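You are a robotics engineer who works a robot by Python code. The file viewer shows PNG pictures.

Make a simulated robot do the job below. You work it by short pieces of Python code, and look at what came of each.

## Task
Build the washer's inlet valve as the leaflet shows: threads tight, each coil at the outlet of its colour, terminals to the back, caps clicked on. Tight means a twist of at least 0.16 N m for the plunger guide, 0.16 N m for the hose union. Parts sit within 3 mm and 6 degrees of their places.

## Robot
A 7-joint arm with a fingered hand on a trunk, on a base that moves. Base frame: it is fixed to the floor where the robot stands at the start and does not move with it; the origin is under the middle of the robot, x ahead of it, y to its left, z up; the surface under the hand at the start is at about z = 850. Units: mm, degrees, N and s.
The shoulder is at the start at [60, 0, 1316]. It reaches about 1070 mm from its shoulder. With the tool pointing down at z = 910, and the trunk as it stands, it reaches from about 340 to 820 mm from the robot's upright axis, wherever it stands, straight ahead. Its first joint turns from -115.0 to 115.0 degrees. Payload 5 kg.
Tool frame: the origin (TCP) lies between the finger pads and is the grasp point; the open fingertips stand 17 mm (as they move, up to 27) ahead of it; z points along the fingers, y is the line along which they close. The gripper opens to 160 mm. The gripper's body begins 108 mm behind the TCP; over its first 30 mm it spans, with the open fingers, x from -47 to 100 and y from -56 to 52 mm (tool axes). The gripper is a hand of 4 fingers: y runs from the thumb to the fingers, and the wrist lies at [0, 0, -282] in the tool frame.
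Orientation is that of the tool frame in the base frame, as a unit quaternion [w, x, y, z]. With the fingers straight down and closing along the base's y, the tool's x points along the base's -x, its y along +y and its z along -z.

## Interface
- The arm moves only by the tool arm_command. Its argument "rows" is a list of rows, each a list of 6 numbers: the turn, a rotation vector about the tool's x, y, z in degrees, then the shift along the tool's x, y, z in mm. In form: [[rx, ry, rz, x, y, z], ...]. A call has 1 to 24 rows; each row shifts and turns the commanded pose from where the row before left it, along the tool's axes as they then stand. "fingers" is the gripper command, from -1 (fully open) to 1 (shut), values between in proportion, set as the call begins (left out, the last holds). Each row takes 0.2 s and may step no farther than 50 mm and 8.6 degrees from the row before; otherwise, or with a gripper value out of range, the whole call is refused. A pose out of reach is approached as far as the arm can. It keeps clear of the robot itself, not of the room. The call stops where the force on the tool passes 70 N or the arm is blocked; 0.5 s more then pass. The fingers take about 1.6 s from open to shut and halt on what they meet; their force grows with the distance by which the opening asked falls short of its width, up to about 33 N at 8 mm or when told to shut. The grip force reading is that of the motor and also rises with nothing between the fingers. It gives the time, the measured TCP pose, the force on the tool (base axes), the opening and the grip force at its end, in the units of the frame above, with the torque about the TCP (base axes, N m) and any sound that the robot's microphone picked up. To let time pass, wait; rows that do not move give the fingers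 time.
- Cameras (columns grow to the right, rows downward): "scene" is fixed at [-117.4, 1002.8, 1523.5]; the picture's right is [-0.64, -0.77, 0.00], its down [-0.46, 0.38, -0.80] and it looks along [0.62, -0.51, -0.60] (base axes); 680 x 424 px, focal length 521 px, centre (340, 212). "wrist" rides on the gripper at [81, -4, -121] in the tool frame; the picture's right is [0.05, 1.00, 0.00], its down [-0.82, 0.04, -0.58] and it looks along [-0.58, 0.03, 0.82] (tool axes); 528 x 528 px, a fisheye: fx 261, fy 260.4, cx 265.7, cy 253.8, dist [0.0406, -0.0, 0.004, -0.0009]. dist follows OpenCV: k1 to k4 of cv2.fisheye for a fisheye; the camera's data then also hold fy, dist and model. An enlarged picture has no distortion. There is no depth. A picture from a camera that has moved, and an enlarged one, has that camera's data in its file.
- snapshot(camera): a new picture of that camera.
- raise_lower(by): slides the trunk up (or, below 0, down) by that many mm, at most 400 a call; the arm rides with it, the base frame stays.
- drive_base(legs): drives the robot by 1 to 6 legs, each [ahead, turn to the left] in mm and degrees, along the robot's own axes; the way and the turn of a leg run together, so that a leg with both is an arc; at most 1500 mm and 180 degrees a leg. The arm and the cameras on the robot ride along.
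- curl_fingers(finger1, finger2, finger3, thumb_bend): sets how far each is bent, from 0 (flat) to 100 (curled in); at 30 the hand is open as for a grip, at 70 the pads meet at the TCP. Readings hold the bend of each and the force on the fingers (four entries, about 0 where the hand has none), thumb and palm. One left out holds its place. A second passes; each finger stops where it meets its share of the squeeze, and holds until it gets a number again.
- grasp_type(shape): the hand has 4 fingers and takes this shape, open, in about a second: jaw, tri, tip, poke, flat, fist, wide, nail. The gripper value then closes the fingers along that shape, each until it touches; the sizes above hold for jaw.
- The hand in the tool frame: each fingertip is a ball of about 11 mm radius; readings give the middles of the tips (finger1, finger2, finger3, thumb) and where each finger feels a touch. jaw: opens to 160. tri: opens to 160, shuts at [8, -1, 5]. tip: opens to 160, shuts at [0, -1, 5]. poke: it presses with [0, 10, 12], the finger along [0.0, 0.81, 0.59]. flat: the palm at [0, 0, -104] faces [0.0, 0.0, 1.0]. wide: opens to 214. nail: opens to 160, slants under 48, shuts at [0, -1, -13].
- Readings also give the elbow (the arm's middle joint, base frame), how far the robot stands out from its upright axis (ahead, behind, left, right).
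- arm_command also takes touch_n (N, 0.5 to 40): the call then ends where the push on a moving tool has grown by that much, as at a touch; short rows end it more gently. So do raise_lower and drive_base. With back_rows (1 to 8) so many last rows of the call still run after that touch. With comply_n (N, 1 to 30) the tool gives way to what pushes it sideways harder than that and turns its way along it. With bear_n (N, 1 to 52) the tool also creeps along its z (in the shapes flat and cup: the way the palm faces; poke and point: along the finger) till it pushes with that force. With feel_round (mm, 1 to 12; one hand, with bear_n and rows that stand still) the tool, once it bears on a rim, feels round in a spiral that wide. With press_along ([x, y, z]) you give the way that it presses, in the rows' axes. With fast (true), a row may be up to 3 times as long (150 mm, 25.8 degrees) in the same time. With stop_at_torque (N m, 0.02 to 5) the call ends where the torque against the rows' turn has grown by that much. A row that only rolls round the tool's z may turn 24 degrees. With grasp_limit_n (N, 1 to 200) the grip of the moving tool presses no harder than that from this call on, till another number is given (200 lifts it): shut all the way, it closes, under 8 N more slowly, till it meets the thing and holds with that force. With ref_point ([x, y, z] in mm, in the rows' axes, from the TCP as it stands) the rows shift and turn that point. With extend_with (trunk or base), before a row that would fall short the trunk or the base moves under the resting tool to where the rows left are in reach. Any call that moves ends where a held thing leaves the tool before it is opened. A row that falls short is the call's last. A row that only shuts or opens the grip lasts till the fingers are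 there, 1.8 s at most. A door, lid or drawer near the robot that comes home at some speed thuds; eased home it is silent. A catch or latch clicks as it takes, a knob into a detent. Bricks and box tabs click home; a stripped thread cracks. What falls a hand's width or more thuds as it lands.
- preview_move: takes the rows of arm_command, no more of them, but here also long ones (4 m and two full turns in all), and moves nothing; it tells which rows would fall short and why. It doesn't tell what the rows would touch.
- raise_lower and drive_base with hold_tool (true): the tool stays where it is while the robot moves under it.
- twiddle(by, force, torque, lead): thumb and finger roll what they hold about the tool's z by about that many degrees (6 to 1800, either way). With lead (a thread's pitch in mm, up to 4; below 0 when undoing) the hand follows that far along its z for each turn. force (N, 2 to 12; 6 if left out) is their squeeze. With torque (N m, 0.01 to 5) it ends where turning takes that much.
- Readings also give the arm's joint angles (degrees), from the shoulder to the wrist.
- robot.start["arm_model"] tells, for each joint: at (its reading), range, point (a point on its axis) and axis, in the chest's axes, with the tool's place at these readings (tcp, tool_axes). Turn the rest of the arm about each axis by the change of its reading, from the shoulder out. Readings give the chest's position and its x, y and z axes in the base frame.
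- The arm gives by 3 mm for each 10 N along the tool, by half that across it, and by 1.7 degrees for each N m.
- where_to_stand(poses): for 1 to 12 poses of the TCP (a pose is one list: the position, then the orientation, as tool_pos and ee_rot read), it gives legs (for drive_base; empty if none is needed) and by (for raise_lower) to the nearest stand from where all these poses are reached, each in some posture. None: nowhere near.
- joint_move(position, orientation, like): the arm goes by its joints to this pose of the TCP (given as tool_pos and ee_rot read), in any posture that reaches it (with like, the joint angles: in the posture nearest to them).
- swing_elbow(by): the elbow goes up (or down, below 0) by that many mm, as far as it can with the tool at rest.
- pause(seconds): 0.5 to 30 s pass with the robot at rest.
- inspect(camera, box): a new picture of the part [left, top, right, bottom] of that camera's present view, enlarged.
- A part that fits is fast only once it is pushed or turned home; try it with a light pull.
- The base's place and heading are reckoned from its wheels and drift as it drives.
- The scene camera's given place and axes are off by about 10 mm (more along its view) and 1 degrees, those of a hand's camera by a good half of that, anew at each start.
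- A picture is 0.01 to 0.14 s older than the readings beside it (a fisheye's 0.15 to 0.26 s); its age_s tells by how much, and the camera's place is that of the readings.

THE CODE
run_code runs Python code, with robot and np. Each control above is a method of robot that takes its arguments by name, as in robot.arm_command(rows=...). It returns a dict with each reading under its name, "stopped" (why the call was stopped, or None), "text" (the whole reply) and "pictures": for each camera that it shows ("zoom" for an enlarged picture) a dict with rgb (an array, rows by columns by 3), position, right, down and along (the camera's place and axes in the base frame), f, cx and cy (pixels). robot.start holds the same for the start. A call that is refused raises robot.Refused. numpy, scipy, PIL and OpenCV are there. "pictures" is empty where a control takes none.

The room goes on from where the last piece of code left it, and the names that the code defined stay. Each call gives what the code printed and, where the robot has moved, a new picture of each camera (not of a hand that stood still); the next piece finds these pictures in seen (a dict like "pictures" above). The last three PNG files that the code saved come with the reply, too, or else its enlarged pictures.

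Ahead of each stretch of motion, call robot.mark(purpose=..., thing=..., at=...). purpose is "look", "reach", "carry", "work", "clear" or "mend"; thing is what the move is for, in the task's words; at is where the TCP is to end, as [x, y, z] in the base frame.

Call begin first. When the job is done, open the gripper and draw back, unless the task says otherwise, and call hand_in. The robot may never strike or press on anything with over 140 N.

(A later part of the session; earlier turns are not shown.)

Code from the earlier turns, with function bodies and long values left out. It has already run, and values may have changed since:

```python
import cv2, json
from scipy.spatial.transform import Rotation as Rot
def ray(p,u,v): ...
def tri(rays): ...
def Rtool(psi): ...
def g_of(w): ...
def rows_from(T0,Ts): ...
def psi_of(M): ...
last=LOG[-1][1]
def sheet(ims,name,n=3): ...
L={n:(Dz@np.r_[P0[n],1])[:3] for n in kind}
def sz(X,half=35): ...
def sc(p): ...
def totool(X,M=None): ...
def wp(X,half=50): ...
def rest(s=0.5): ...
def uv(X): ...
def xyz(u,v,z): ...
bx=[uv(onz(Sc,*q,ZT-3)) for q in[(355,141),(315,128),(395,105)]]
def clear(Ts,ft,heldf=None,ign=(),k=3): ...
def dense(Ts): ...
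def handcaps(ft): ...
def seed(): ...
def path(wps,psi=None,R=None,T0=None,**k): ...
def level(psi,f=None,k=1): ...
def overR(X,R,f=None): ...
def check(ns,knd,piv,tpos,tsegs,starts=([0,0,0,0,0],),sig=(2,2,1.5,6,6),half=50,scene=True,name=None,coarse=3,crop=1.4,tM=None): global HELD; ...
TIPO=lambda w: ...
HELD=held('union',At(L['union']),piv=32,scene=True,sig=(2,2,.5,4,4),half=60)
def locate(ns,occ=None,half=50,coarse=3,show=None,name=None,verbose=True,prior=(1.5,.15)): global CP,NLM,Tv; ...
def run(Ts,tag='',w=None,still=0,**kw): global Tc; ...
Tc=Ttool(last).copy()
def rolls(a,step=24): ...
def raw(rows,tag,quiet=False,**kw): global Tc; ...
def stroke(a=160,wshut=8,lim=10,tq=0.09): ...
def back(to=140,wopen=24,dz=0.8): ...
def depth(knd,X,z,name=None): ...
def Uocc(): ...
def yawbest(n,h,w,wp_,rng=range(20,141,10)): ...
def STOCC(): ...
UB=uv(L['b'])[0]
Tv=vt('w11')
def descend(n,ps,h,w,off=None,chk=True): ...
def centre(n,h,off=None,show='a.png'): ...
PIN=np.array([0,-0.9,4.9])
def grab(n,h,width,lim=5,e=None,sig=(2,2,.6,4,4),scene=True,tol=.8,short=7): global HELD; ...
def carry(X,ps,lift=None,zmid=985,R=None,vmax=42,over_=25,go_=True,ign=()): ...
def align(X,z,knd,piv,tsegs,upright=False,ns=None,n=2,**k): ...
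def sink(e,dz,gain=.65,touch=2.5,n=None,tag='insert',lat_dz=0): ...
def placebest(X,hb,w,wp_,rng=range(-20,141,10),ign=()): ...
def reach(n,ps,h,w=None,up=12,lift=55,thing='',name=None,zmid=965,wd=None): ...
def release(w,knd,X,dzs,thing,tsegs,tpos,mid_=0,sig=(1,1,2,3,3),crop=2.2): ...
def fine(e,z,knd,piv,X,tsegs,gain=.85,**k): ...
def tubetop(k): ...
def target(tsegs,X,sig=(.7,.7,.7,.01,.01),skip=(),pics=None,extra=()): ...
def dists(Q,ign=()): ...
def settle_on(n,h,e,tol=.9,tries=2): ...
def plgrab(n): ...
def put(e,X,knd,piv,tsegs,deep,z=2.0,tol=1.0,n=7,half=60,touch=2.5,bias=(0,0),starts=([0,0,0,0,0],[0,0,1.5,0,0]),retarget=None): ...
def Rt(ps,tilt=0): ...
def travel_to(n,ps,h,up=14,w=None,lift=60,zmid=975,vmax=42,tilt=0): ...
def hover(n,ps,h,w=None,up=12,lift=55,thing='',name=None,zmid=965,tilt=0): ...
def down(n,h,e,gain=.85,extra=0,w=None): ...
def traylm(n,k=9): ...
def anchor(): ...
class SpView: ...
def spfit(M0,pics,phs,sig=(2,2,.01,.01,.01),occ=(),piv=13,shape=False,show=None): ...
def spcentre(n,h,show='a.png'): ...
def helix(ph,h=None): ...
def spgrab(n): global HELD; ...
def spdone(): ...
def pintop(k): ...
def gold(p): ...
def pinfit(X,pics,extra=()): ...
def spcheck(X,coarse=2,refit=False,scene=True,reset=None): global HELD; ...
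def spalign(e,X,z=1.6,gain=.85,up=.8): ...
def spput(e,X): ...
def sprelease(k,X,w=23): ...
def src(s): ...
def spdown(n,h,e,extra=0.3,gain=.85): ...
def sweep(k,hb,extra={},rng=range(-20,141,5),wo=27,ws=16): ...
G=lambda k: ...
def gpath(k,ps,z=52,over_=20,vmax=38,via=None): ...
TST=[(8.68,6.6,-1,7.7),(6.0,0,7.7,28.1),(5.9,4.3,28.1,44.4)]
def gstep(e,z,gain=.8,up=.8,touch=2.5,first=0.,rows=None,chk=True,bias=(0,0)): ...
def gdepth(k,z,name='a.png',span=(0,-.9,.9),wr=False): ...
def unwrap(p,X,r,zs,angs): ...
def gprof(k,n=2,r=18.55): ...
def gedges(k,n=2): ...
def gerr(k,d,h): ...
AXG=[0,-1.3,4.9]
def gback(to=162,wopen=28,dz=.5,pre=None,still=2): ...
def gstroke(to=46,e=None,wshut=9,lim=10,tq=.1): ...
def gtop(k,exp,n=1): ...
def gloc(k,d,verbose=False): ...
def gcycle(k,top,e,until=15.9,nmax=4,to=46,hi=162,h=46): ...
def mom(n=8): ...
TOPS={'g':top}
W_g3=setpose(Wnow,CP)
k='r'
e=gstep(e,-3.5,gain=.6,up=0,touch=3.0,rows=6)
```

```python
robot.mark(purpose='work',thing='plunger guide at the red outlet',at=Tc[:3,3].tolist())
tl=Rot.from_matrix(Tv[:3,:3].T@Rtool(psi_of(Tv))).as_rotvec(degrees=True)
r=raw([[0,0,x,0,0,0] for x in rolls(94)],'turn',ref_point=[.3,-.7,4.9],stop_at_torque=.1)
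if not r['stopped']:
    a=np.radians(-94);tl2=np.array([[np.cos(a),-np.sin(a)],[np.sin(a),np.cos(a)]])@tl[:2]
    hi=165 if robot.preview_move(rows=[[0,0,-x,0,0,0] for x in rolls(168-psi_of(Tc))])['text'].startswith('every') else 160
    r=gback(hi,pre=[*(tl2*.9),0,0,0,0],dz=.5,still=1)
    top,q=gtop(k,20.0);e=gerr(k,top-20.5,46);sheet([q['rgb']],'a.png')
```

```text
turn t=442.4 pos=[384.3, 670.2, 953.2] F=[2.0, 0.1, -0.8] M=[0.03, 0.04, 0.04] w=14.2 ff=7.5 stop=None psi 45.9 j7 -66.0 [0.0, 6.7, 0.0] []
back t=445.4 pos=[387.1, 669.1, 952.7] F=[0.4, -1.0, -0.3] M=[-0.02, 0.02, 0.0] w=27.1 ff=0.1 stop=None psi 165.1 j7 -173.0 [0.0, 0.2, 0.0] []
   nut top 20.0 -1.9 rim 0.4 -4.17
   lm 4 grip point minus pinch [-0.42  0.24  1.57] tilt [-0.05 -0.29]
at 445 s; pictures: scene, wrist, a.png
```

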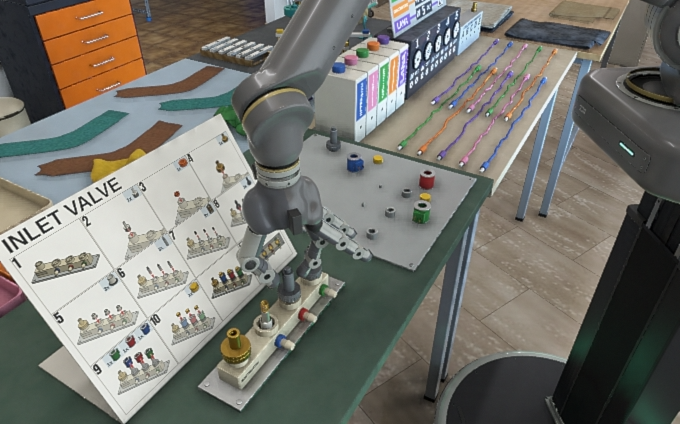

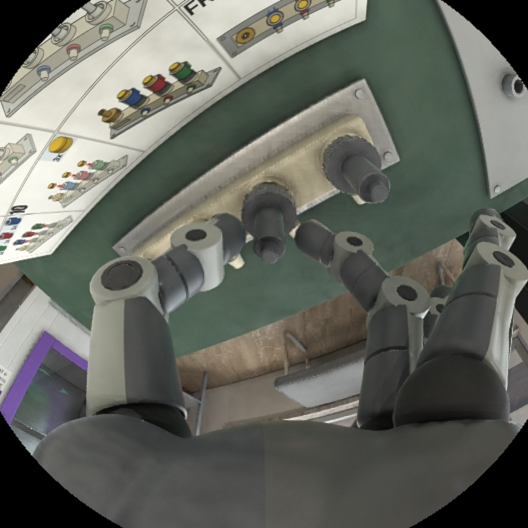

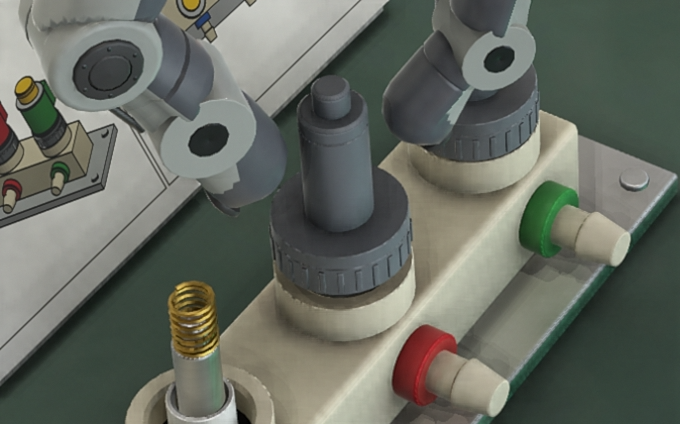

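```python
def gstroke(to=46,e=None,wshut=9,lim=10,tq=.1):
    a=(psi_of(Tc)-to)%360;pre=[] if e is None or np.hypot(*e[:2])<1.3 else [[0,0,0,.7*e[0],.7*e[1],0],[0]*6]
    r=raw(pre+[[0]*6]+[[0,0,x,0,0,0] for x in rolls(a)],'turn',ref_point=AXG,fingers=g_of(wshut),grasp_limit_n=lim,stop_at_torque=tq);return r
def gcycle(k,top,e,until=15.9,nmax=4,to=46,hi=162,h=46):
    q=None
    for i in range(nmax):
        if top<until: break
        a=psi_of(Tc)%360-to;r=gstroke(to,e)
        if r['stopped']: print('STOP',r['stopped']);break
        r=gback(hi,dz=a/360*1.75,still=1)
        t2,q=gtop(k,top-a/360*1.75);e=gerr(k,t2-20.45,h);dd=top-t2;top=t2
        if dd<.25: print('not sinking');break
    if q: sheet([q['rgb']],'a.png')
    return top,e
top,e=gcycle(k,top,e,until=15.9,nmax=4,hi=163)
```

```text
turn t=448.1 pos=[384.6, 670.0, 951.1] F=[-4.4, -4.8, 0.1] M=[-0.02, 0.03, 0.02] w=14.2 ff=10.4 stop=None psi 45.4 j7 -61.5 [0.0, 9.6, 0.1] []
back t=451.9 pos=[386.4, 668.4, 950.7] F=[-0.6, -1.0, 0.1] M=[-0.02, -0.01, 0.02] w=28.2 ff=0.0 stop=None psi 162.9 j7 -170.4 [0.0, 0.0, 0.0] []
   nut top 19.45 -2.31 rim 0.4 -4.29
   lm 4 grip point minus pinch [-1.09 -0.35  0.59] tilt [-0.08 -0.23]
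turn t=454.6 pos=[385.1, 670.6, 951.6] F=[-2.6, -1.6, 0.1] M=[0.03, 0.03, 0.02] w=15.1 ff=10.1 stop=None psi 45.9 j7 -64.0 [0.0, 7.8, 0.1] []
back t=457.6 pos=[385.9, 669.1, 951.0] F=[-0.5, -0.1, -0.4] M=[-0.03, 0.02, -0.02] w=27.8 ff=0.0 stop=None psi 163.1 j7 -171.7 [0.1, 0.1, 0.0] []
   nut top 18.9 -2.34 rim 0.4 -4.53
   lm 4 grip point minus pinch [-1.68  0.08  0.39] tilt [-0.07 -0.23]
turn t=459.7 pos=[384.0, 670.7, 949.0] F=[-2.9, -2.7, 0.4] M=[0.02, 0.01, 0.02] w=15.1 ff=10.6 stop=None psi 45.6 j7 -64.2 [0.0, 9.0, 0.1] []
back t=462.7 pos=[387.3, 668.9, 950.1] F=[-0.6, 0.3, 0.5] M=[-0.01, -0.01, 0.02] w=28.0 ff=0.0 stop=None psi 163.0 j7 -171.4 [0.0, 0.0, 0.1] []
   nut top 18.45 -2.29 rim 0.4 -4.71
   lm 4 grip point minus pinch [-0.43 -1.17  0.52] tilt [-0.06 -0.21]
turn t=465.3 pos=[384.1, 672.0, 949.9] F=[-3.1, -0.5, 0.4] M=[0.07, 0.06, 0.03] w=15.1 ff=10.0 stop=None psi 45.5 j7 -64.2 [0.1, 9.2, 0.1] []
back t=468.4 pos=[387.0, 669.5, 948.7] F=[-0.3, 0.4, 0.4] M=[0.03, 0.02, -0.03] w=28.2 ff=0.0 stop=None psi 163.0 j7 -171.0 [0.0, 0.0, 0.1] []
   nut top 17.9 -2.31 rim 0.4 -4.85
   lm 4 grip point minus pinch [ 0.19 -0.41  0.67] tilt [-0.05 -0.24]
at 468 s; pictures: scene, wrist, a.png
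```

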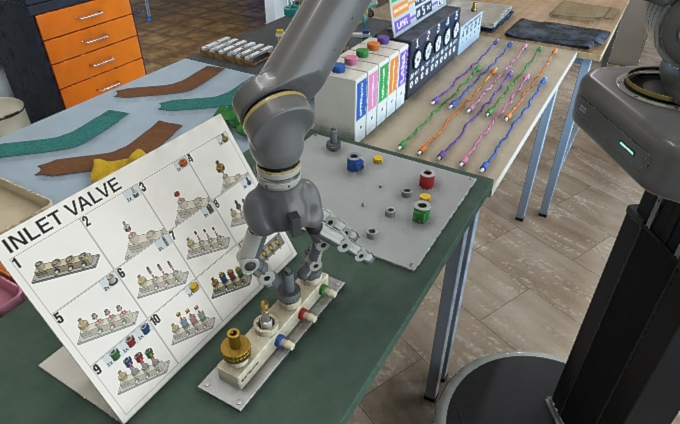

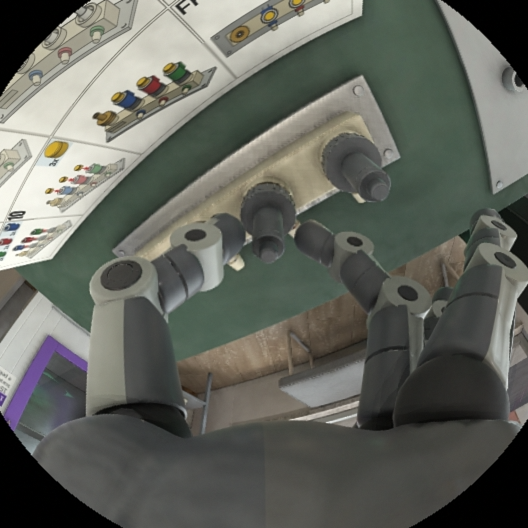

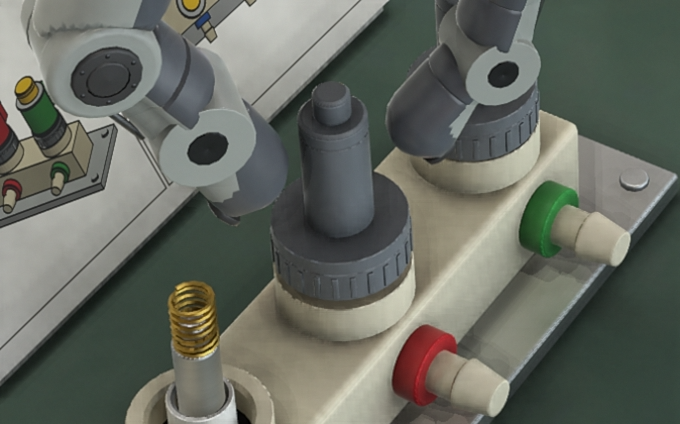

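```python
top,e=gcycle(k,top,e,until=15.85,nmax=4,hi=163)
```

```text
turn t=471.1 pos=[385.5, 669.9, 948.5] F=[-1.0, -2.7, 0.5] M=[-0.01, 0.06, -0.01] w=14.8 ff=9.6 stop=None psi 45.3 j7 -63.3 [0.0, 8.2, 0.0] []
back t=473.9 pos=[386.9, 668.5, 949.7] F=[0.9, 0.5, -0.4] M=[0.03, 0.01, 0.0] w=27.1 ff=0.1 stop=None psi 163.2 j7 -171.2 [0.1, 0.0, 0.1] []
   nut top 17.35 -2.27 rim 0.4 -5.16
   lm 4 grip point minus pinch [ 0.13 -1.1   1.76] tilt [-0.1  -0.35]
turn t=476.5 pos=[385.4, 671.8, 949.6] F=[-2.6, -0.4, -0.2] M=[0.01, 0.04, 0.05] w=14.9 ff=10.0 stop=None psi 45.5 j7 -63.5 [0.0, 9.1, 0.0] []
back t=479.5 pos=[386.8, 669.2, 948.2] F=[0.8, -0.4, -0.3] M=[0.02, 0.02, 0.01] w=28.6 ff=0.0 stop=None psi 162.9 j7 -170.6 [0.0, 0.0, 0.1] []
   nut top 16.75 -2.04 rim 0.4 -5.39
   lm 4 grip point minus pinch [-0.62 -0.23  0.56] tilt [-0.06 -0.12]
turn t=482.2 pos=[385.8, 671.3, 947.0] F=[-1.4, -2.4, 0.4] M=[0.04, 0.01, 0.04] w=15.1 ff=9.4 stop=None psi 45.3 j7 -63.1 [0.0, 7.4, 0.0] []
back t=485.2 pos=[385.7, 667.7, 948.1] F=[0.3, -0.1, 0.1] M=[0.01, -0.02, 0.0] w=28.2 ff=0.1 stop=None psi 163.0 j7 -170.6 [0.0, 0.0, 0.0] []
   nut top 16.25 -2.34 rim 0.4 -5.44
   lm 4 grip point minus pinch [-0.96 -1.77  0.39] tilt [ 0.01 -0.17]
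turn t=487.6 pos=[384.1, 670.1, 947.0] F=[0.6, -4.9, -0.2] M=[-0.05, 0.03, 0.02] w=14.3 ff=9.7 stop=None psi 45.4 j7 -65.3 [0.1, 8.1, 0.0] []
back t=490.8 pos=[386.0, 669.8, 950.5] F=[-0.2, 0.5, -0.2] M=[0.03, 0.02, -0.01] w=30.1 ff=0.1 stop=None psi 163.1 j7 -171.7 [0.0, 0.1, 0.0] []
   nut top 15.65 -2.1 rim 0.4 -5.63
   lm 4 grip point minus pinch [0.31 0.05 1.89] tilt [ 0.12 -0.13]
at 491 s; pictures: scene, wrist, a.png
```

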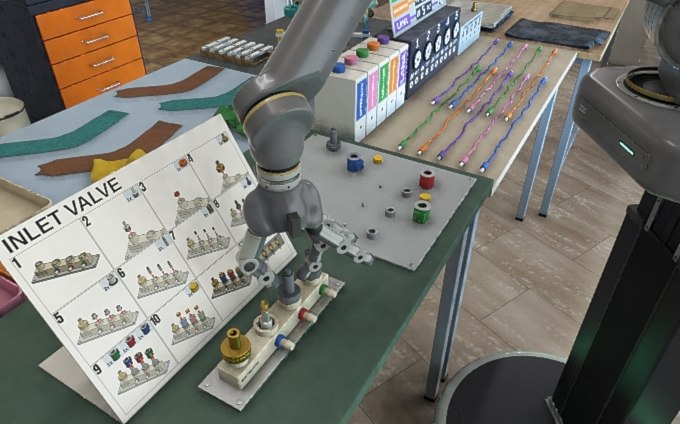

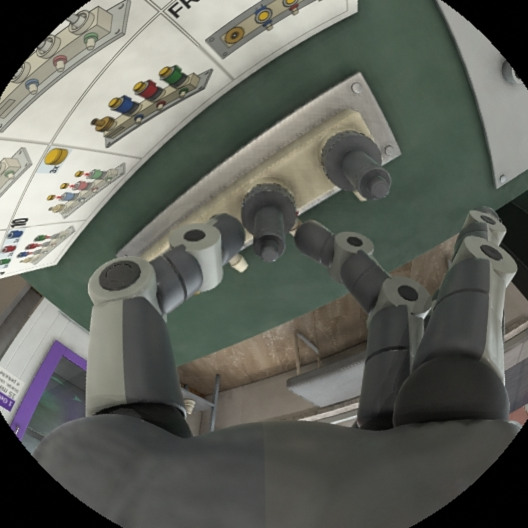

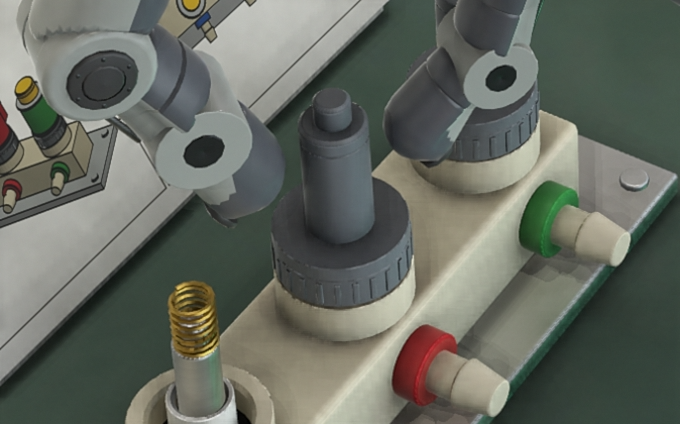

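```python
r=raw([[0,0,0,.2,0,1.4],[0]*6,[0]*6,[0]*6],'grip',fingers=g_of(3),grasp_limit_n=33);print(r['fingertips'],r['finger forces'],r['touch'])
steps=[8,16,16,16,12,8,5,4]+[3]*10+[2]
print(sum(steps))
r=raw([[0,0,x,0,0,0] for x in steps],'tighten',ref_point=AXG,stop_at_torque=.17);print(r['fingertips'],r['stopped'])
r=rest(.5);top,q=gtop(k,15.2)
```

```text
grip t=492.8 pos=[386.5, 669.3, 945.7] F=[1.8, -1.8, -0.8] M=[-0.03, 0.0, 0.03] w=15.9 ff=32.9 stop=None psi 163.0 j7 -171.4 [0.0, 28.5, 0.0] ['mean force: [0.43, -0.25, 0.0]']
[[29.5, 102.9, 0.9], [0.4, 14.7, 4.5], [-29.7, 104.8, -0.1], [-0.2, -18.8, 2.6]] [0.0, 28.5, 0.0, 0.0, 27.5, 0.0] [None, [-1.3, 7.6, 4.8], None, [-0.3, -10.0, 3.0]]
117
tighten t=497.8 pos=[385.6, 670.8, 945.9] F=[2.6, -3.8, -0.8] M=[0.01, 0.05, 0.05] w=15.9 ff=33.0 stop=None psi 45.9 j7 -65.5 [0.0, 27.0, 0.0] []
[[30.1, 94.9, 4.6], [0.4, 14.7, 4.5], [-29.7, 97.7, 4.0], [-0.2, -18.8, 2.6]] None
rest t=498.3 pos=[385.6, 670.8, 945.9] F=[3.1, -4.2, -0.3] M=[-0.01, 0.01, 0.1] w=15.8 ff=32.7 stop=None
   nut top 15.05 -0.42 rim 0.35 -2.22
at 498 s; pictures: scene, wrist, 1610_zoom.png
```

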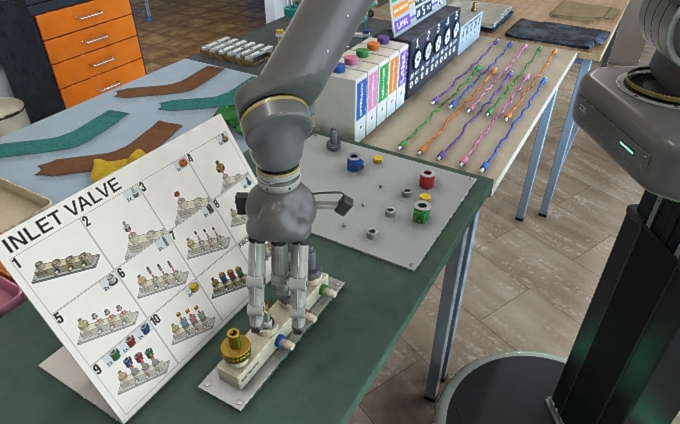

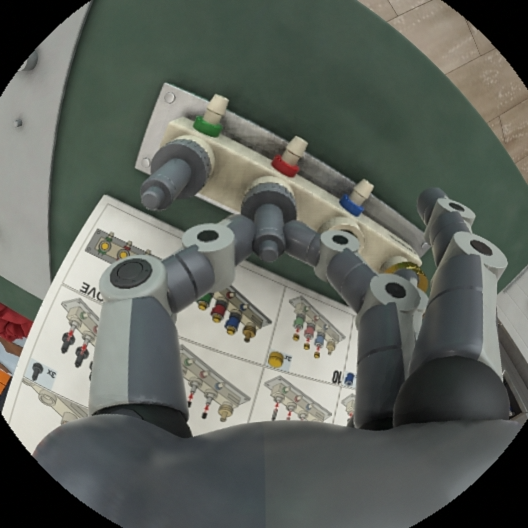

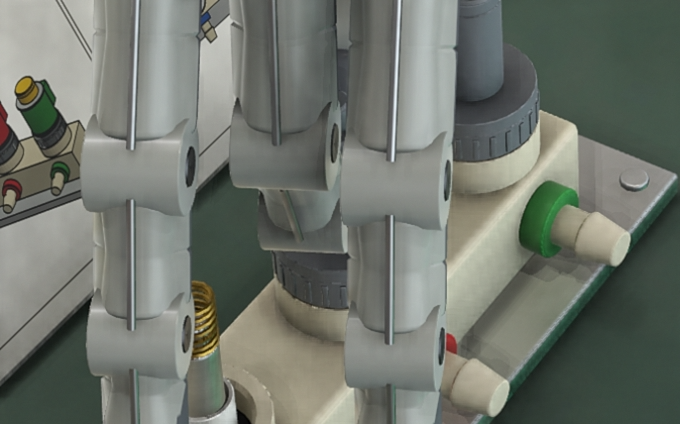

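```python
r=raw([[0]*6,[0,0,-10,0,0,0],[0,0,-16,0,0,0],[0,0,-9,0,0,0]]+[[0]*6]*2,'back',ref_point=AXG,fingers=g_of(28))
e=gerr(k,-5.4,45);print(e)
```

```text
back t=502.0 pos=[385.4, 670.8, 945.6] F=[0.5, 0.2, 0.6] M=[-0.02, -0.02, -0.01] w=27.8 ff=0.0 stop=None psi 80.7 j7 -96.1 [0.0, 0.1, 0.0] ['mean force: [-0.12, -0.08, -0.2]']
   lm 4 grip point minus pinch [1.83 0.17 1.23] tilt [ 0.13 -0.51]
[1.83 0.17 1.23]
at 502 s; pictures: scene, wrist, 1618_zoom.png, 1619_zoom.png, 1620_zoom.png
```

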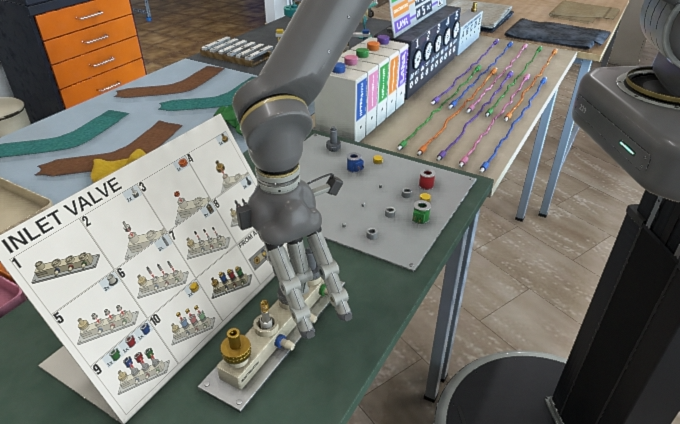

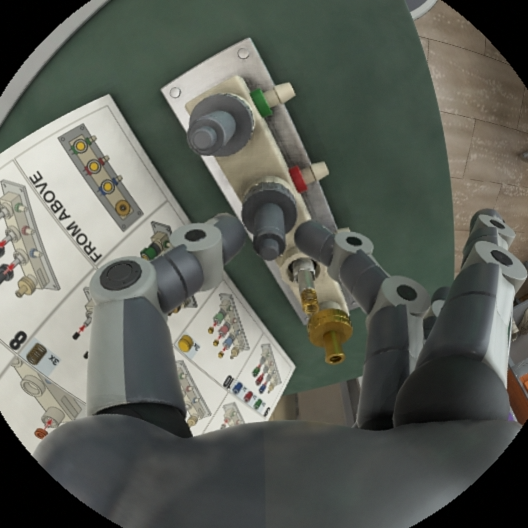

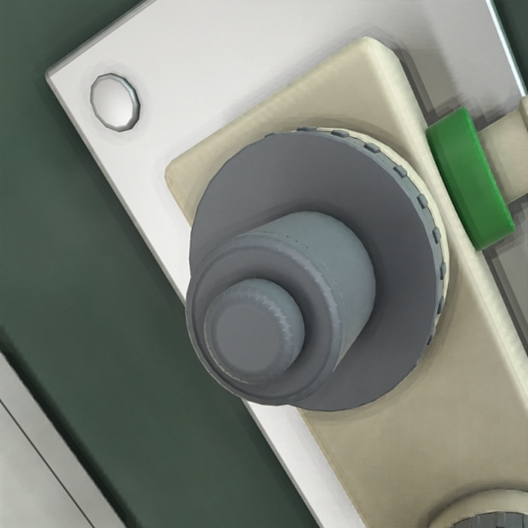

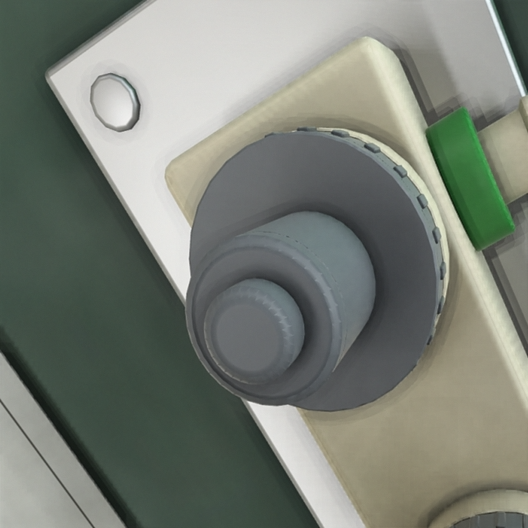

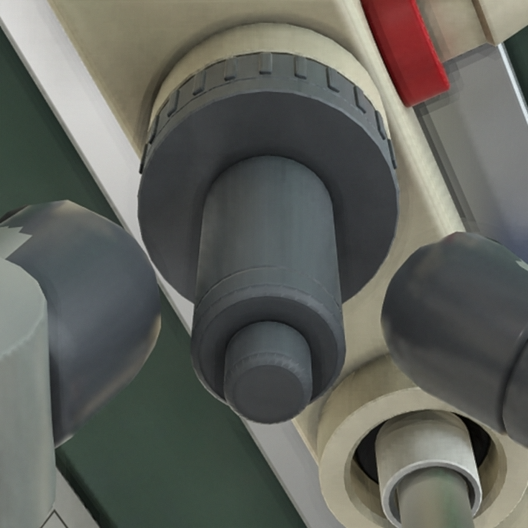

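```python
r=raw([[0,0,0,1.5,.1,0],[0]*6,[0]*6,[0]*6],'grip',fingers=g_of(3),grasp_limit_n=33);print(r['fingertips'],r['finger forces'],r['touch'])
r=raw([[0,0,2,0,0,0]]*15,'tighten',ref_point=AXG,stop_at_torque=.24);print(r['fingertips'],r['stopped'])
r=rest(.5)
```

```text
grip t=503.3 pos=[384.0, 668.5, 945.4] F=[-0.2, -1.6, 0.3] M=[-0.01, 0.06, -0.03] w=12.5 ff=33.2 stop=None psi 80.7 j7 -96.0 [0.0, 28.4, 0.0] ['mean force: [0.4, -0.36, 0.3]']
[[30.6, 118.6, -8.7], [-0.2, 16.2, 5.4], [-30.5, 115.8, -7.3], [-0.5, -19.4, 4.0]] [0.0, 28.4, 0.0, 0.0, 28.7, 0.1] [None, [-1.3, 9.2, 6.6], None, [-2.1, -9.4, 4.5]]
tighten t=507.1 pos=[385.5, 669.3, 944.9] F=[-0.4, -0.7, 0.3] M=[0.0, 0.05, 0.17] w=12.6 ff=33.2 stop=stopped in row 10: the torque grew by the amount asked; the commanded pose is now the measured one psi 63.4 j7 -81.4 [0.0, 30.7, 0.0] []
[[30.2, 95.8, 4.3], [-0.2, 16.2, 5.4], [-29.7, 98.2, 4.1], [-0.2, -18.3, 2.3]] stopped in row 10: the torque grew by the amount asked; the commanded pose is now the measured one
rest t=507.6 pos=[385.5, 669.3, 944.9] F=[-1.3, -0.4, 1.0] M=[0.01, 0.07, 0.21] w=12.6 ff=33.1 stop=None
at 508 s; pictures: scene, wrist
```

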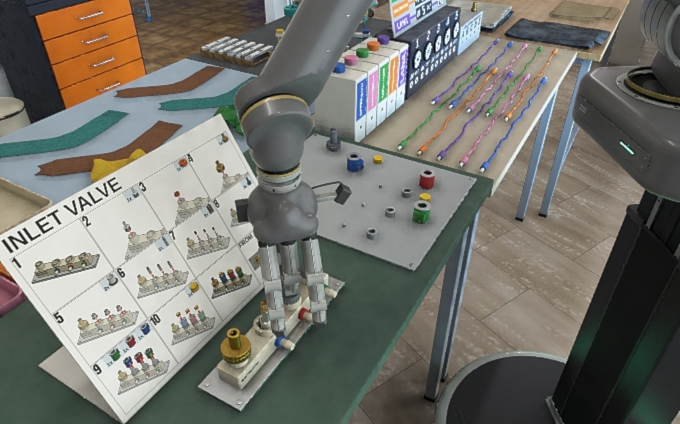

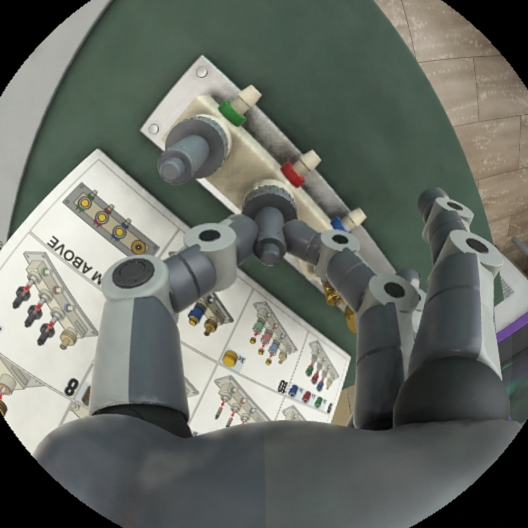

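```python
r=raw([[0,0,2,0,0,0]]*2+[[0]*6],'tighten',ref_point=AXG,stop_at_torque=.12);print(r['stopped'])
assert r['moment'][2]>.19
robot.mark(purpose='clear',thing='plunger guide at the red outlet',at=(Tc[:3,3]+[0,0,50]).tolist())
r=run([],'open',w=32,still=2,grasp_limit_n=8)
top,q=gtop(k,15.1);TOPS[k]=top;gloc(k,-5.4,True);seed()
BODY=['g','r','b','inlet','gd_g','gd_r']
n='g2';yawbest(n,47,32,15,rng=range(-110,-19,10));print(bx,uv(L['g2']))
pb=sc(sz(L['g2']+[0,0,60],60));sheet([pb['rgb'],W_g3['rgb']],'a.png')
```

```text
tighten t=508.3 pos=[385.5, 669.1, 944.8] F=[-0.6, 1.4, 0.7] M=[-0.03, 0.07, 0.24] w=12.6 ff=33.2 stop=None psi 59.8 j7 -78.2 [0.0, 32.4, 0.0] []
None
open t=510.0 pos=[386.9, 668.8, 944.4] F=[-0.1, -1.3, 0.2] M=[0.01, 0.0, 0.01] w=32.5 ff=0.1 stop=None dev [ 0.7   0.   -3.51] [-0.46  0.22 -0.11] ['mean force: [-0.26, 0.84, 0.34]']
   nut top 14.9 -0.24 rim 0.4 -5.86
locate [-0.1  -0.01 -0.04  0.99 -0.51 -0.51] {'g': (0.06, 0.96), 'r': (0.03, 0.72), 'b': (0.09, 0.64), 'gd_g': (0.09, 0.59), 'gd_r': (0.17, 0.59)} 
  true-cmd [-0.06 -1.64 -2.75] tilt [-0.73  0.14 -0.21]
g2 -110:-49(boxes) -100:-35(boxes) -90:-19(boxes) -80:-3(boxes) -70:1(boxes) -60:2(boxes) -50:2(boxes) -40:4(boxes) -30:5(boxes) -20:-2(boxes)
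[array([ 793.43, -107.15,  853.18]), array([ 925.27, -117.27,  853.18]), array([ 797.86, -365.81,  853.18])] [821.21 -38.02 855.91]
at 510 s; pictures: scene, wrist, a.png
```

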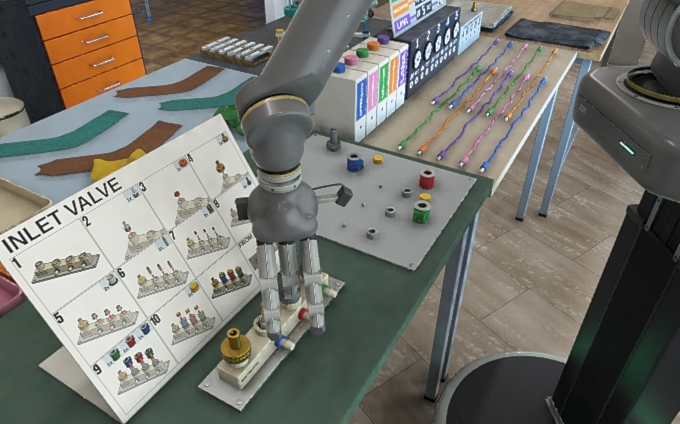

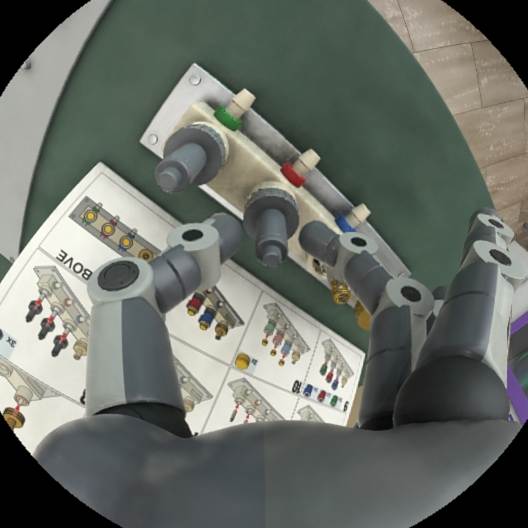

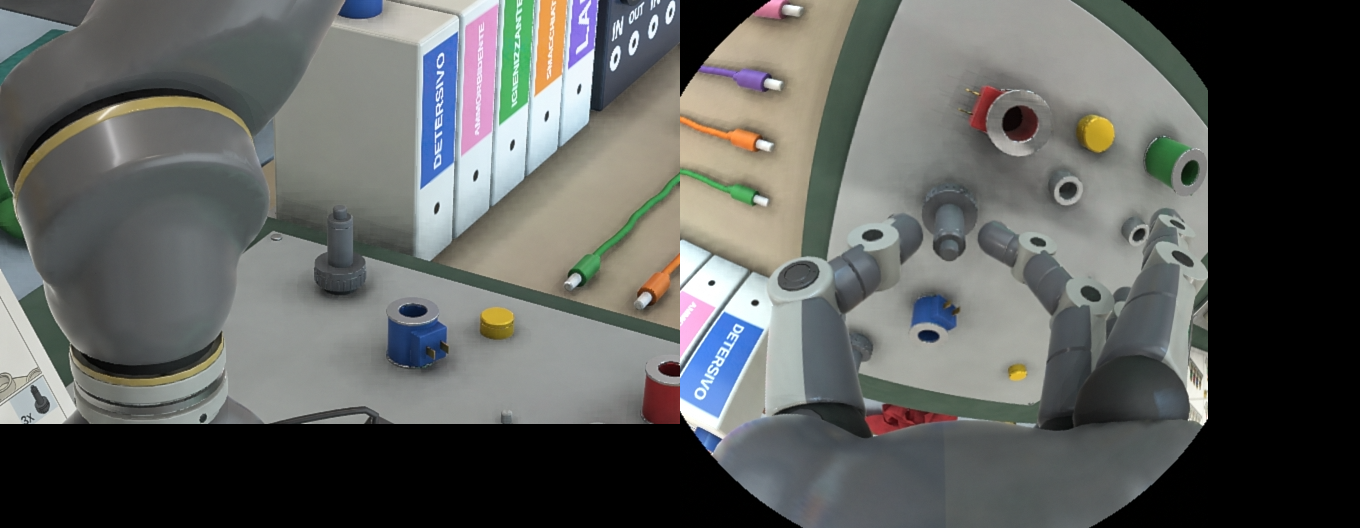

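```python
pb=sc(sz(xyz(850,-110,950),60))
im=cv2.resize(W_g3['rgb'][230:470,0:240],(720,720),interpolation=cv2.INTER_CUBIC)
sheet([pb['rgb'],im],'a.png')
for a,b,r_ in handcaps(TIPO(32)): print(np.round(a),np.round(b),r_)
```

```text
[ 30. 121. -12.] [ 30. 105. -31.] 11.3
[ 25. 105. -31.] [ 35. 105. -31.] 13.5
[ 30. 105. -31.] [ 30.  78. -62.] 11.5
[ 25.  78. -62.] [ 35.  78. -62.] 14.5
[ 30.  78. -62.] [  30.   41. -102.] 13
[ 0. 26.  6.] [  0.  45. -11.] 11.3
[ -5.  45. -11.] [  5.  45. -11.] 13.5
[  0.  45. -11.] [  0.  56. -50.] 11.5
[ -5.  56. -50.] [  5.  56. -50.] 14.5
[  0.  56. -50.] [   0.   41. -102.] 13
[-30. 121. -12.] [-30. 105. -31.] 11.3
[-35. 105. -31.] [-25. 105. -31.] 13.5
[-30. 105. -31.] [-30.  78. -62.] 11.5
[-35.  78. -62.] [-25.  78. -62.] 14.5
[-30.  78. -62.] [ -30.   41. -102.] 13
[  0. -28.   4.] [  0. -40. -16.] 12.8
[ -5. -40. -16.] [  5. -40. -16.] 15.0
[  0. -40. -16.] [  0. -63. -48.] 13.0
[ -5. -63. -48.] [  5. -63. -48.] 16.0
[  0. -63. -48.] [   0.  -45. -100.] 14.5
[ -15.    0. -150.] [  15.    0. -150.] 55
at 510 s; pictures: a.png
```

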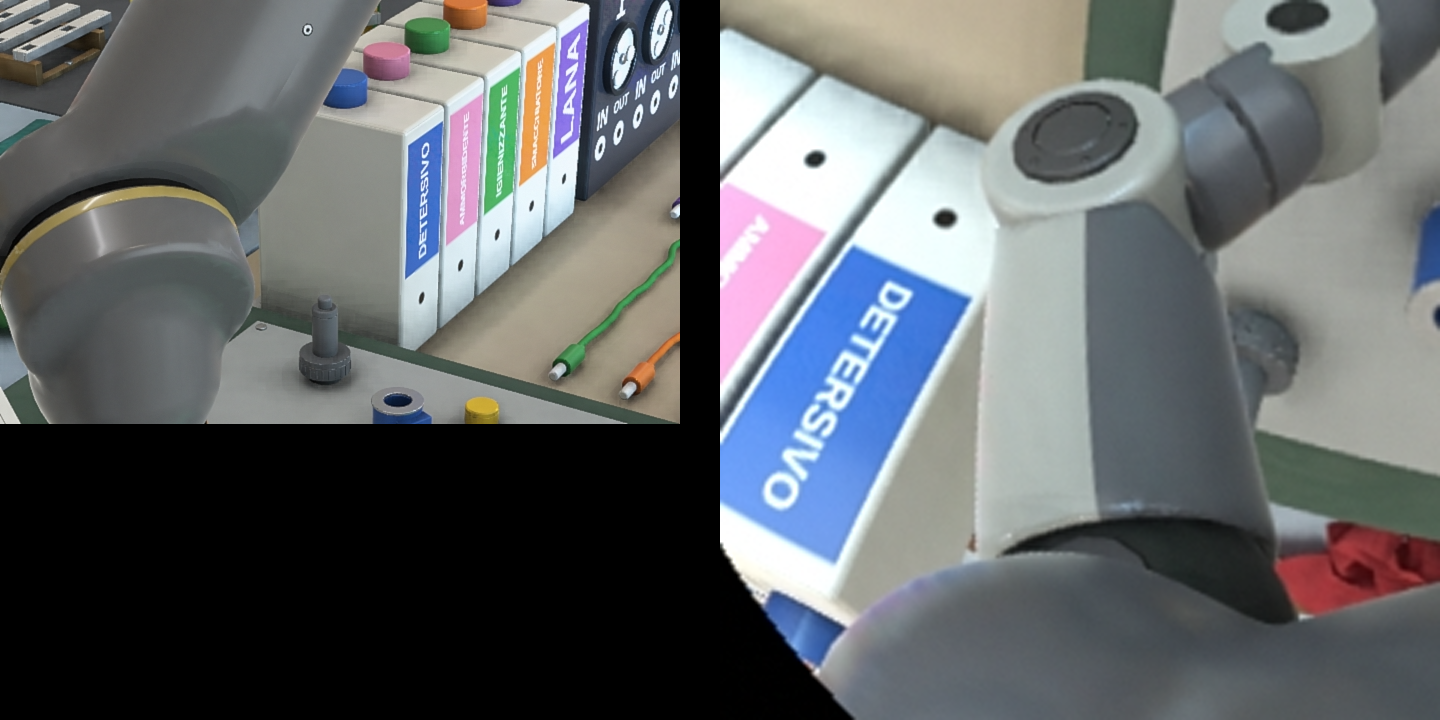

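```python
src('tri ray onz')
for s_,w_ in [((406.5,142),(39.0,417.4)),((405.5,279),(83.7,328.7)),((421.5,297.5),(74.7,302.4)),((437.5,254),(44,311.7))]:
    t=tri([ray(pb,*s_),ray(W_g3,*w_)]);print(t, uv(t[0] if isinstance(t,tuple) else t))
```

```text
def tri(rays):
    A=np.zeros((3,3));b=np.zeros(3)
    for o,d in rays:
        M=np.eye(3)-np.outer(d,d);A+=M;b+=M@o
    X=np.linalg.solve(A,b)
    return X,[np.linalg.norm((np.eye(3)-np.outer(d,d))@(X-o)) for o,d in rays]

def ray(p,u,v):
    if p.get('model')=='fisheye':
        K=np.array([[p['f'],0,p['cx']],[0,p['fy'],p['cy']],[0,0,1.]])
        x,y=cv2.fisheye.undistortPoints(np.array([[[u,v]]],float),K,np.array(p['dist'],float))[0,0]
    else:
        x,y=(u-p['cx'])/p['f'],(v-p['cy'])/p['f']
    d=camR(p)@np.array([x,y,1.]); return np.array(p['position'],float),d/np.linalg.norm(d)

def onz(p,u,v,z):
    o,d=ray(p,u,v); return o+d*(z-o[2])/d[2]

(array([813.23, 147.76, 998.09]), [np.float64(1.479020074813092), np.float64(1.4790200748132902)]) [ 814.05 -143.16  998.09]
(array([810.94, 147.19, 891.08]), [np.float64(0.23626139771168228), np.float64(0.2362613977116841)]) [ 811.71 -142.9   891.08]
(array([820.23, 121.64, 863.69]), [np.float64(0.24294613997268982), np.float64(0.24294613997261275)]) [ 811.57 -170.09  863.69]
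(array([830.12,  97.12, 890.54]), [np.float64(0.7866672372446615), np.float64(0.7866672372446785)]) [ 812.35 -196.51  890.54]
at 510 s; pictures: none, as the robot has not moved
```

```python
bx=[np.array([810.,-138,820]),np.array([950.,-138,820]),np.array([812.,-400,820])]
yawbest(n,47,32,15,rng=range(-80,131,10))
```

```text
g2 -80:28(boxes) -70:29(boxes) -60:30(boxes) -50:31(boxes) -40:32(boxes) -30:33(boxes) -20:33(boxes) -10:25(boxes) 0:20(boxes) 10:18(boxes) 20:17(boxes) 30:18(boxes) 40:12(blue) 50:1(blue) 60:0(blue) 70:0(blue) 80:4(blue) 90:-5(boxes) 100:-11(boxes) 110:-12(boxes) 120:-10(boxes) 130:-5(boxes)
at 510 s; pictures: none, as the robot has not moved
```

```python
here=Tc[:3,3].copy();R_=Rt(25);tgt=L[n]+[0,0,47+14]-R_@PIN
wps=[here+[0,0,65],xyz(UB+10,330,1005),xyz(800,-10,975),tgt+[0,0,25],tgt]
Ts=path(wps,R=R_,rad=60,vmax=44,acc=12);c=clear(dense(Ts)[3:],TIPO(32),None,('table',),5);print(len(Ts),c,robot.preview_move(rows=rows_from(Tc,Ts))['text'][:60])
assert c[0][0]>5 and len(Ts)<=21
robot.mark(purpose='reach',thing='plunger guide for the blue outlet',at=(tgt-[0,0,14]).tolist())
r=run(Ts,'travel',still=min(4,24-len(Ts)))
locate(traylm(n),coarse=4,prior=(2.5,.25))
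e=totool(L[n]+[0,0,47],Tv)-PIN;print(e)
```

```text
19 [(6.6, 'g2'), (8.3, 'gd_r'), (14.3, 'sp_r'), (17.0, 'boxes'), (22.8, 'pl_r')] every row is in reach
fingertips at the last pose, as now be
travel t=514.7 pos=[778.8, 248.5, 921.5] F=[1.0, 0.2, 0.6] M=[-0.03, 0.0, 0.02] w=32.5 ff=0.0 stop=None dev [-4.34 -1.18 -0.31] [-0.22 -0.05 -0.18] ['mean force: [0.17, 0.12, 0.14]']
locate [ 0.16 -0.04 -0.3   0.92 -1.2   0.46] {'g2': (0.22, 0.65), 'cap3': (0.11, 0.71), 'blue': (0.41, 0.63)} 
  true-cmd [-2.2  -2.96  1.15] tilt [-0.21 -0.21 -0.53]
[-3.2   1.88 15.15]
at 515 s; pictures: scene, wrist, 1644_zoom.png, 1645_zoom.png, 1646_zoom.png
```

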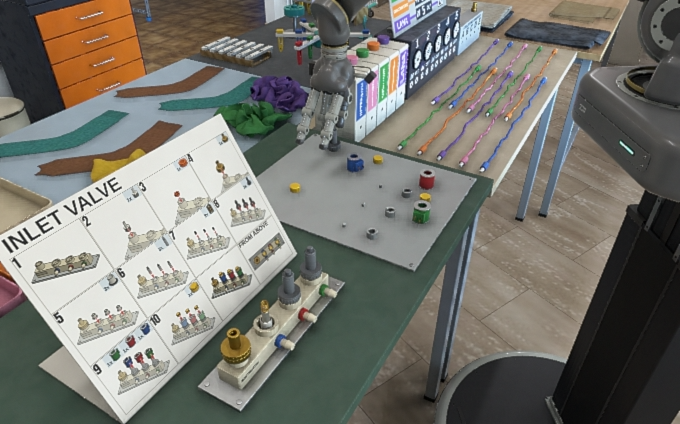

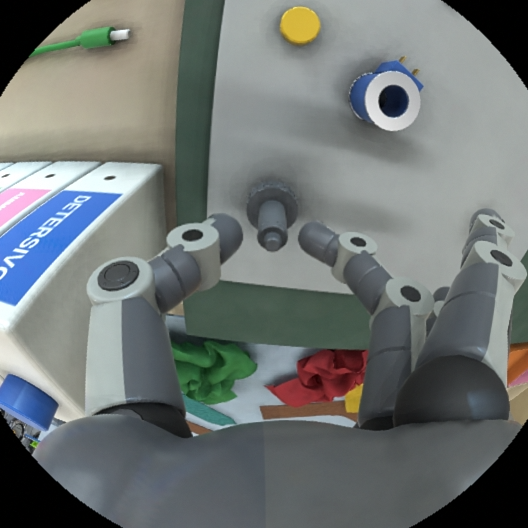

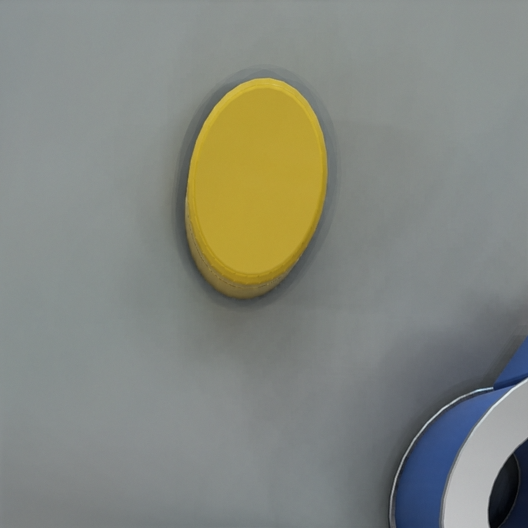

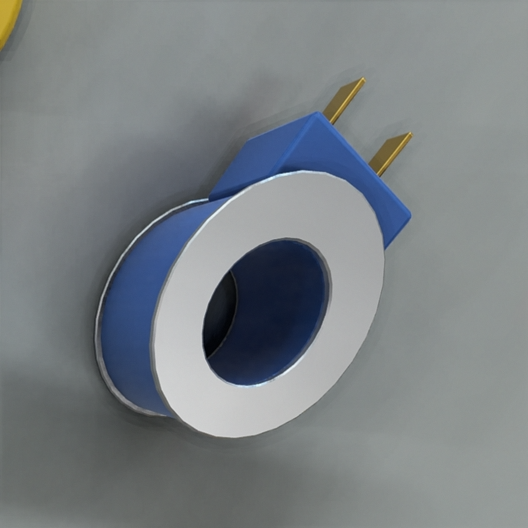

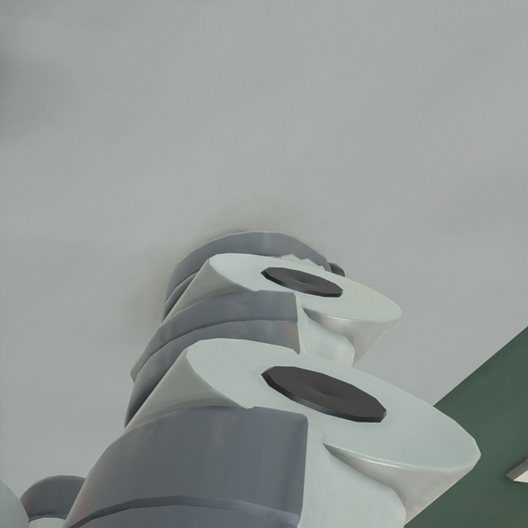

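```python
CP3={'blue':wp(L['blue']+[0,0,20],55)}
e=centre(n,47)
e=down(n,47,e,gain=.95,extra=0)
```

```text
landmarks 2 map error [-0.78  0.86] [0.58] grasp point minus pinch [-2.79  2.01 14.56] pinch [ 0.05 -0.5   4.95]
down t=516.4 pos=[781.8, 251.7, 908.1] F=[0.2, 0.2, 0.4] M=[-0.01, -0.01, 0.0] w=32.5 ff=0.0 stop=None dev [-3.   -0.74  0.86] [-0.22 -0.05 -0.18] ['mean force: [0.24, 0.14, -0.38]']
  landmarks 2 map error [-0.94  0.89] [0.59] grasp point minus pinch [1.14 0.21 0.63] pinch [ 0.05 -0.5   4.95]
at 516 s; pictures: scene, wrist, a.png
```

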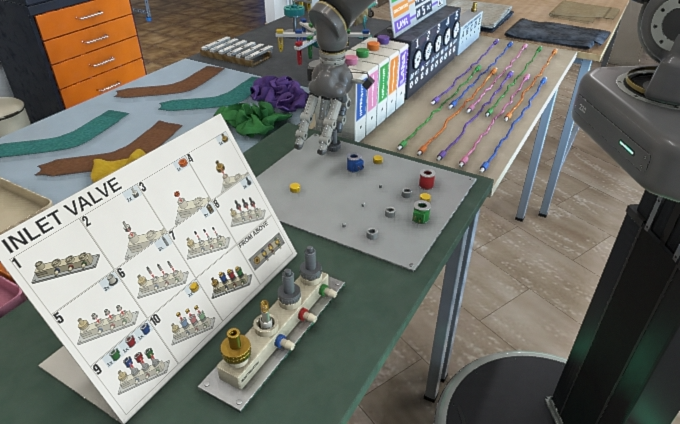

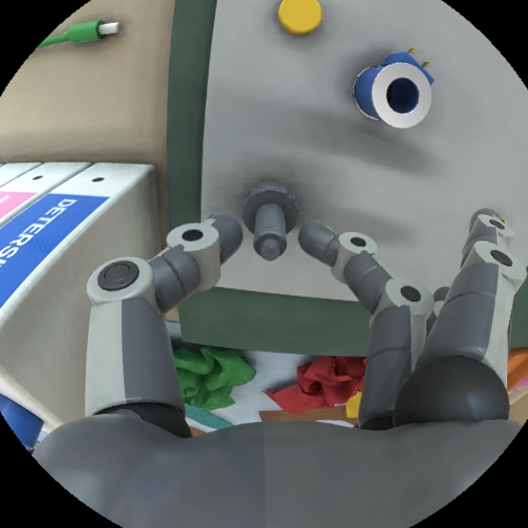

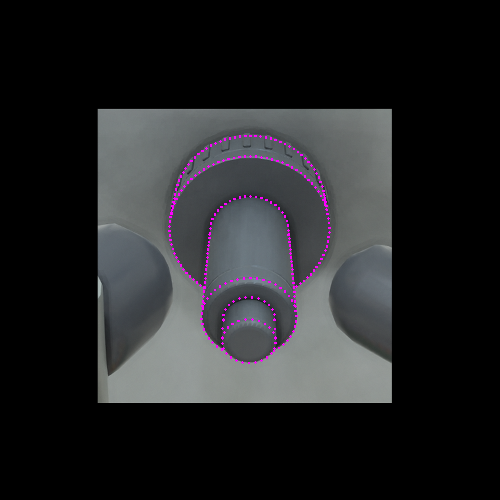

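```python
H=grab(n,47.6,18.3,lim=8,short=9.3,scene=False)
k='b'
here=Tc[:3,3].copy();Rf=level(140,k=.6);tgt=overR(L[k]+[0,0,51],Rf)
wps=[here+[0,0,45],xyz(780,30,990),xyz(UB+10,330,tgt[2]+36),tgt+[0,0,38],tgt]
Ts=path(wps,R=Rf,rad=55,vmax=42,acc=11)
c=clear(dense(Ts)[1:],last['fingertips'],HELD,('table',),6);print(len(Ts),c,robot.preview_move(rows=rows_from(Tc,Ts)[:24])['text'][:40])
```

```text
close t=518.3 pos=[781.8, 251.7, 908.0] F=[0.5, -0.5, 0.2] M=[0.03, -0.02, 0.03] w=15.7 ff=8.0 stop=None dev [-3.   -0.74  0.76] [-0.25  0.06 -0.18] ['mean force: [0.12, 0.09, 0.0]']
   [[30.1, 106.7, -0.4], [-0.5, 17.0, 5.8], [-30.4, 107.2, -1.1], [0.2, -19.4, 2.3]] [0.0, 6.0, 0.0, 0.1, 5.9, 0.0] [None, [1.4, 8.6, 6.3], None, [-1.5, -9.1, 3.5]]
g [0.55] bottom in tool [ 0.68 -1.36 52.54] axis in tool [0.32 0.76] lean [-0.77  1.  ]
22 [(8.4, 'sp_b'), (18.5, 'pl_b'), (20.6, 'boxes'), (29.6, 'gd_g'), (30.1, 'gd_r'), (42.7, 'sp_r')] every row is in reach
fingertips at the
at 518 s; pictures: scene, wrist, b.png
```

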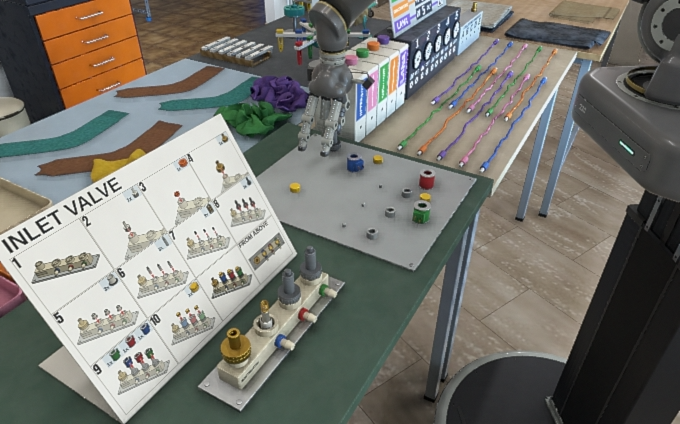

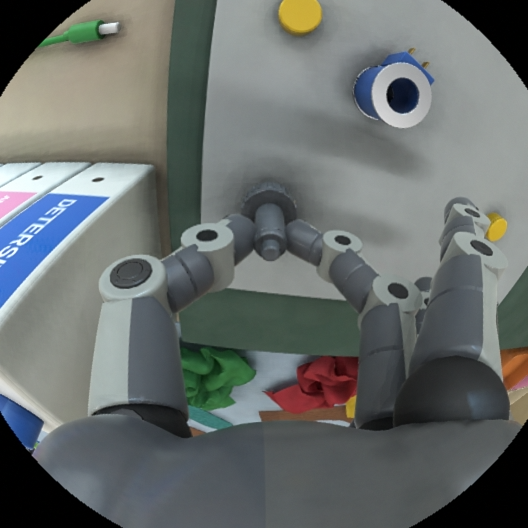

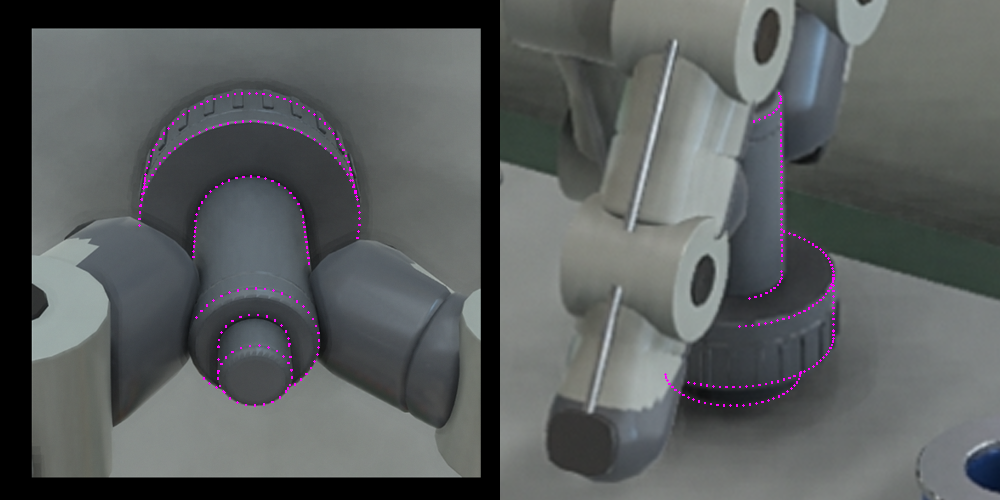

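```python
robot.mark(purpose='carry',thing='plunger guide for the blue outlet',at=overR(L[k],Rtool(140)).tolist())
r=run(Ts,'carry',still=2);rest(.5)
e=check(BODY,'g',46,L[k],TST,half=60,coarse=4,crop=1.3)
```

```text
carry t=523.4 pos=[364.0, 732.6, 1003.4] F=[0.6, -0.9, -0.2] M=[0.01, 0.0, 0.0] w=15.5 ff=8.3 stop=None dev [ 1.06  3.22 -1.21] [-0.   -0.1  -0.49] ['mean force: [0.19, 0.3, -0.66]']
rest t=523.9 pos=[363.8, 732.6, 1003.5] F=[-0.4, 0.4, 0.0] M=[-0.04, 0.05, -0.02] w=15.5 ff=8.0 stop=None
locate [ 0.07 -0.06  0.01 -0.13  0.38  0.66] {'g': (0.13, 0.35), 'r': (0.15, 0.73), 'b': (0.04, 0.71), 'gd_g': (0.21, 0.41), 'gd_r': (0.11, 0.56)} 
  true-cmd [ 0.87  1.6  -1.72] tilt [-0.12 -0.14 -0.5 ]
g [0.52, 0.35] bottom in tool [ 1.12 -2.25 52.42] axis in tool [0.04 1.78] lean [-1.26 -1.26]
  bottom minus target [ 2.05  2.29 49.41] tips [-0.5, 17.0, 5.8] [0.2, -19.4, 2.3]
at 524 s; pictures: scene, wrist, a.png
```

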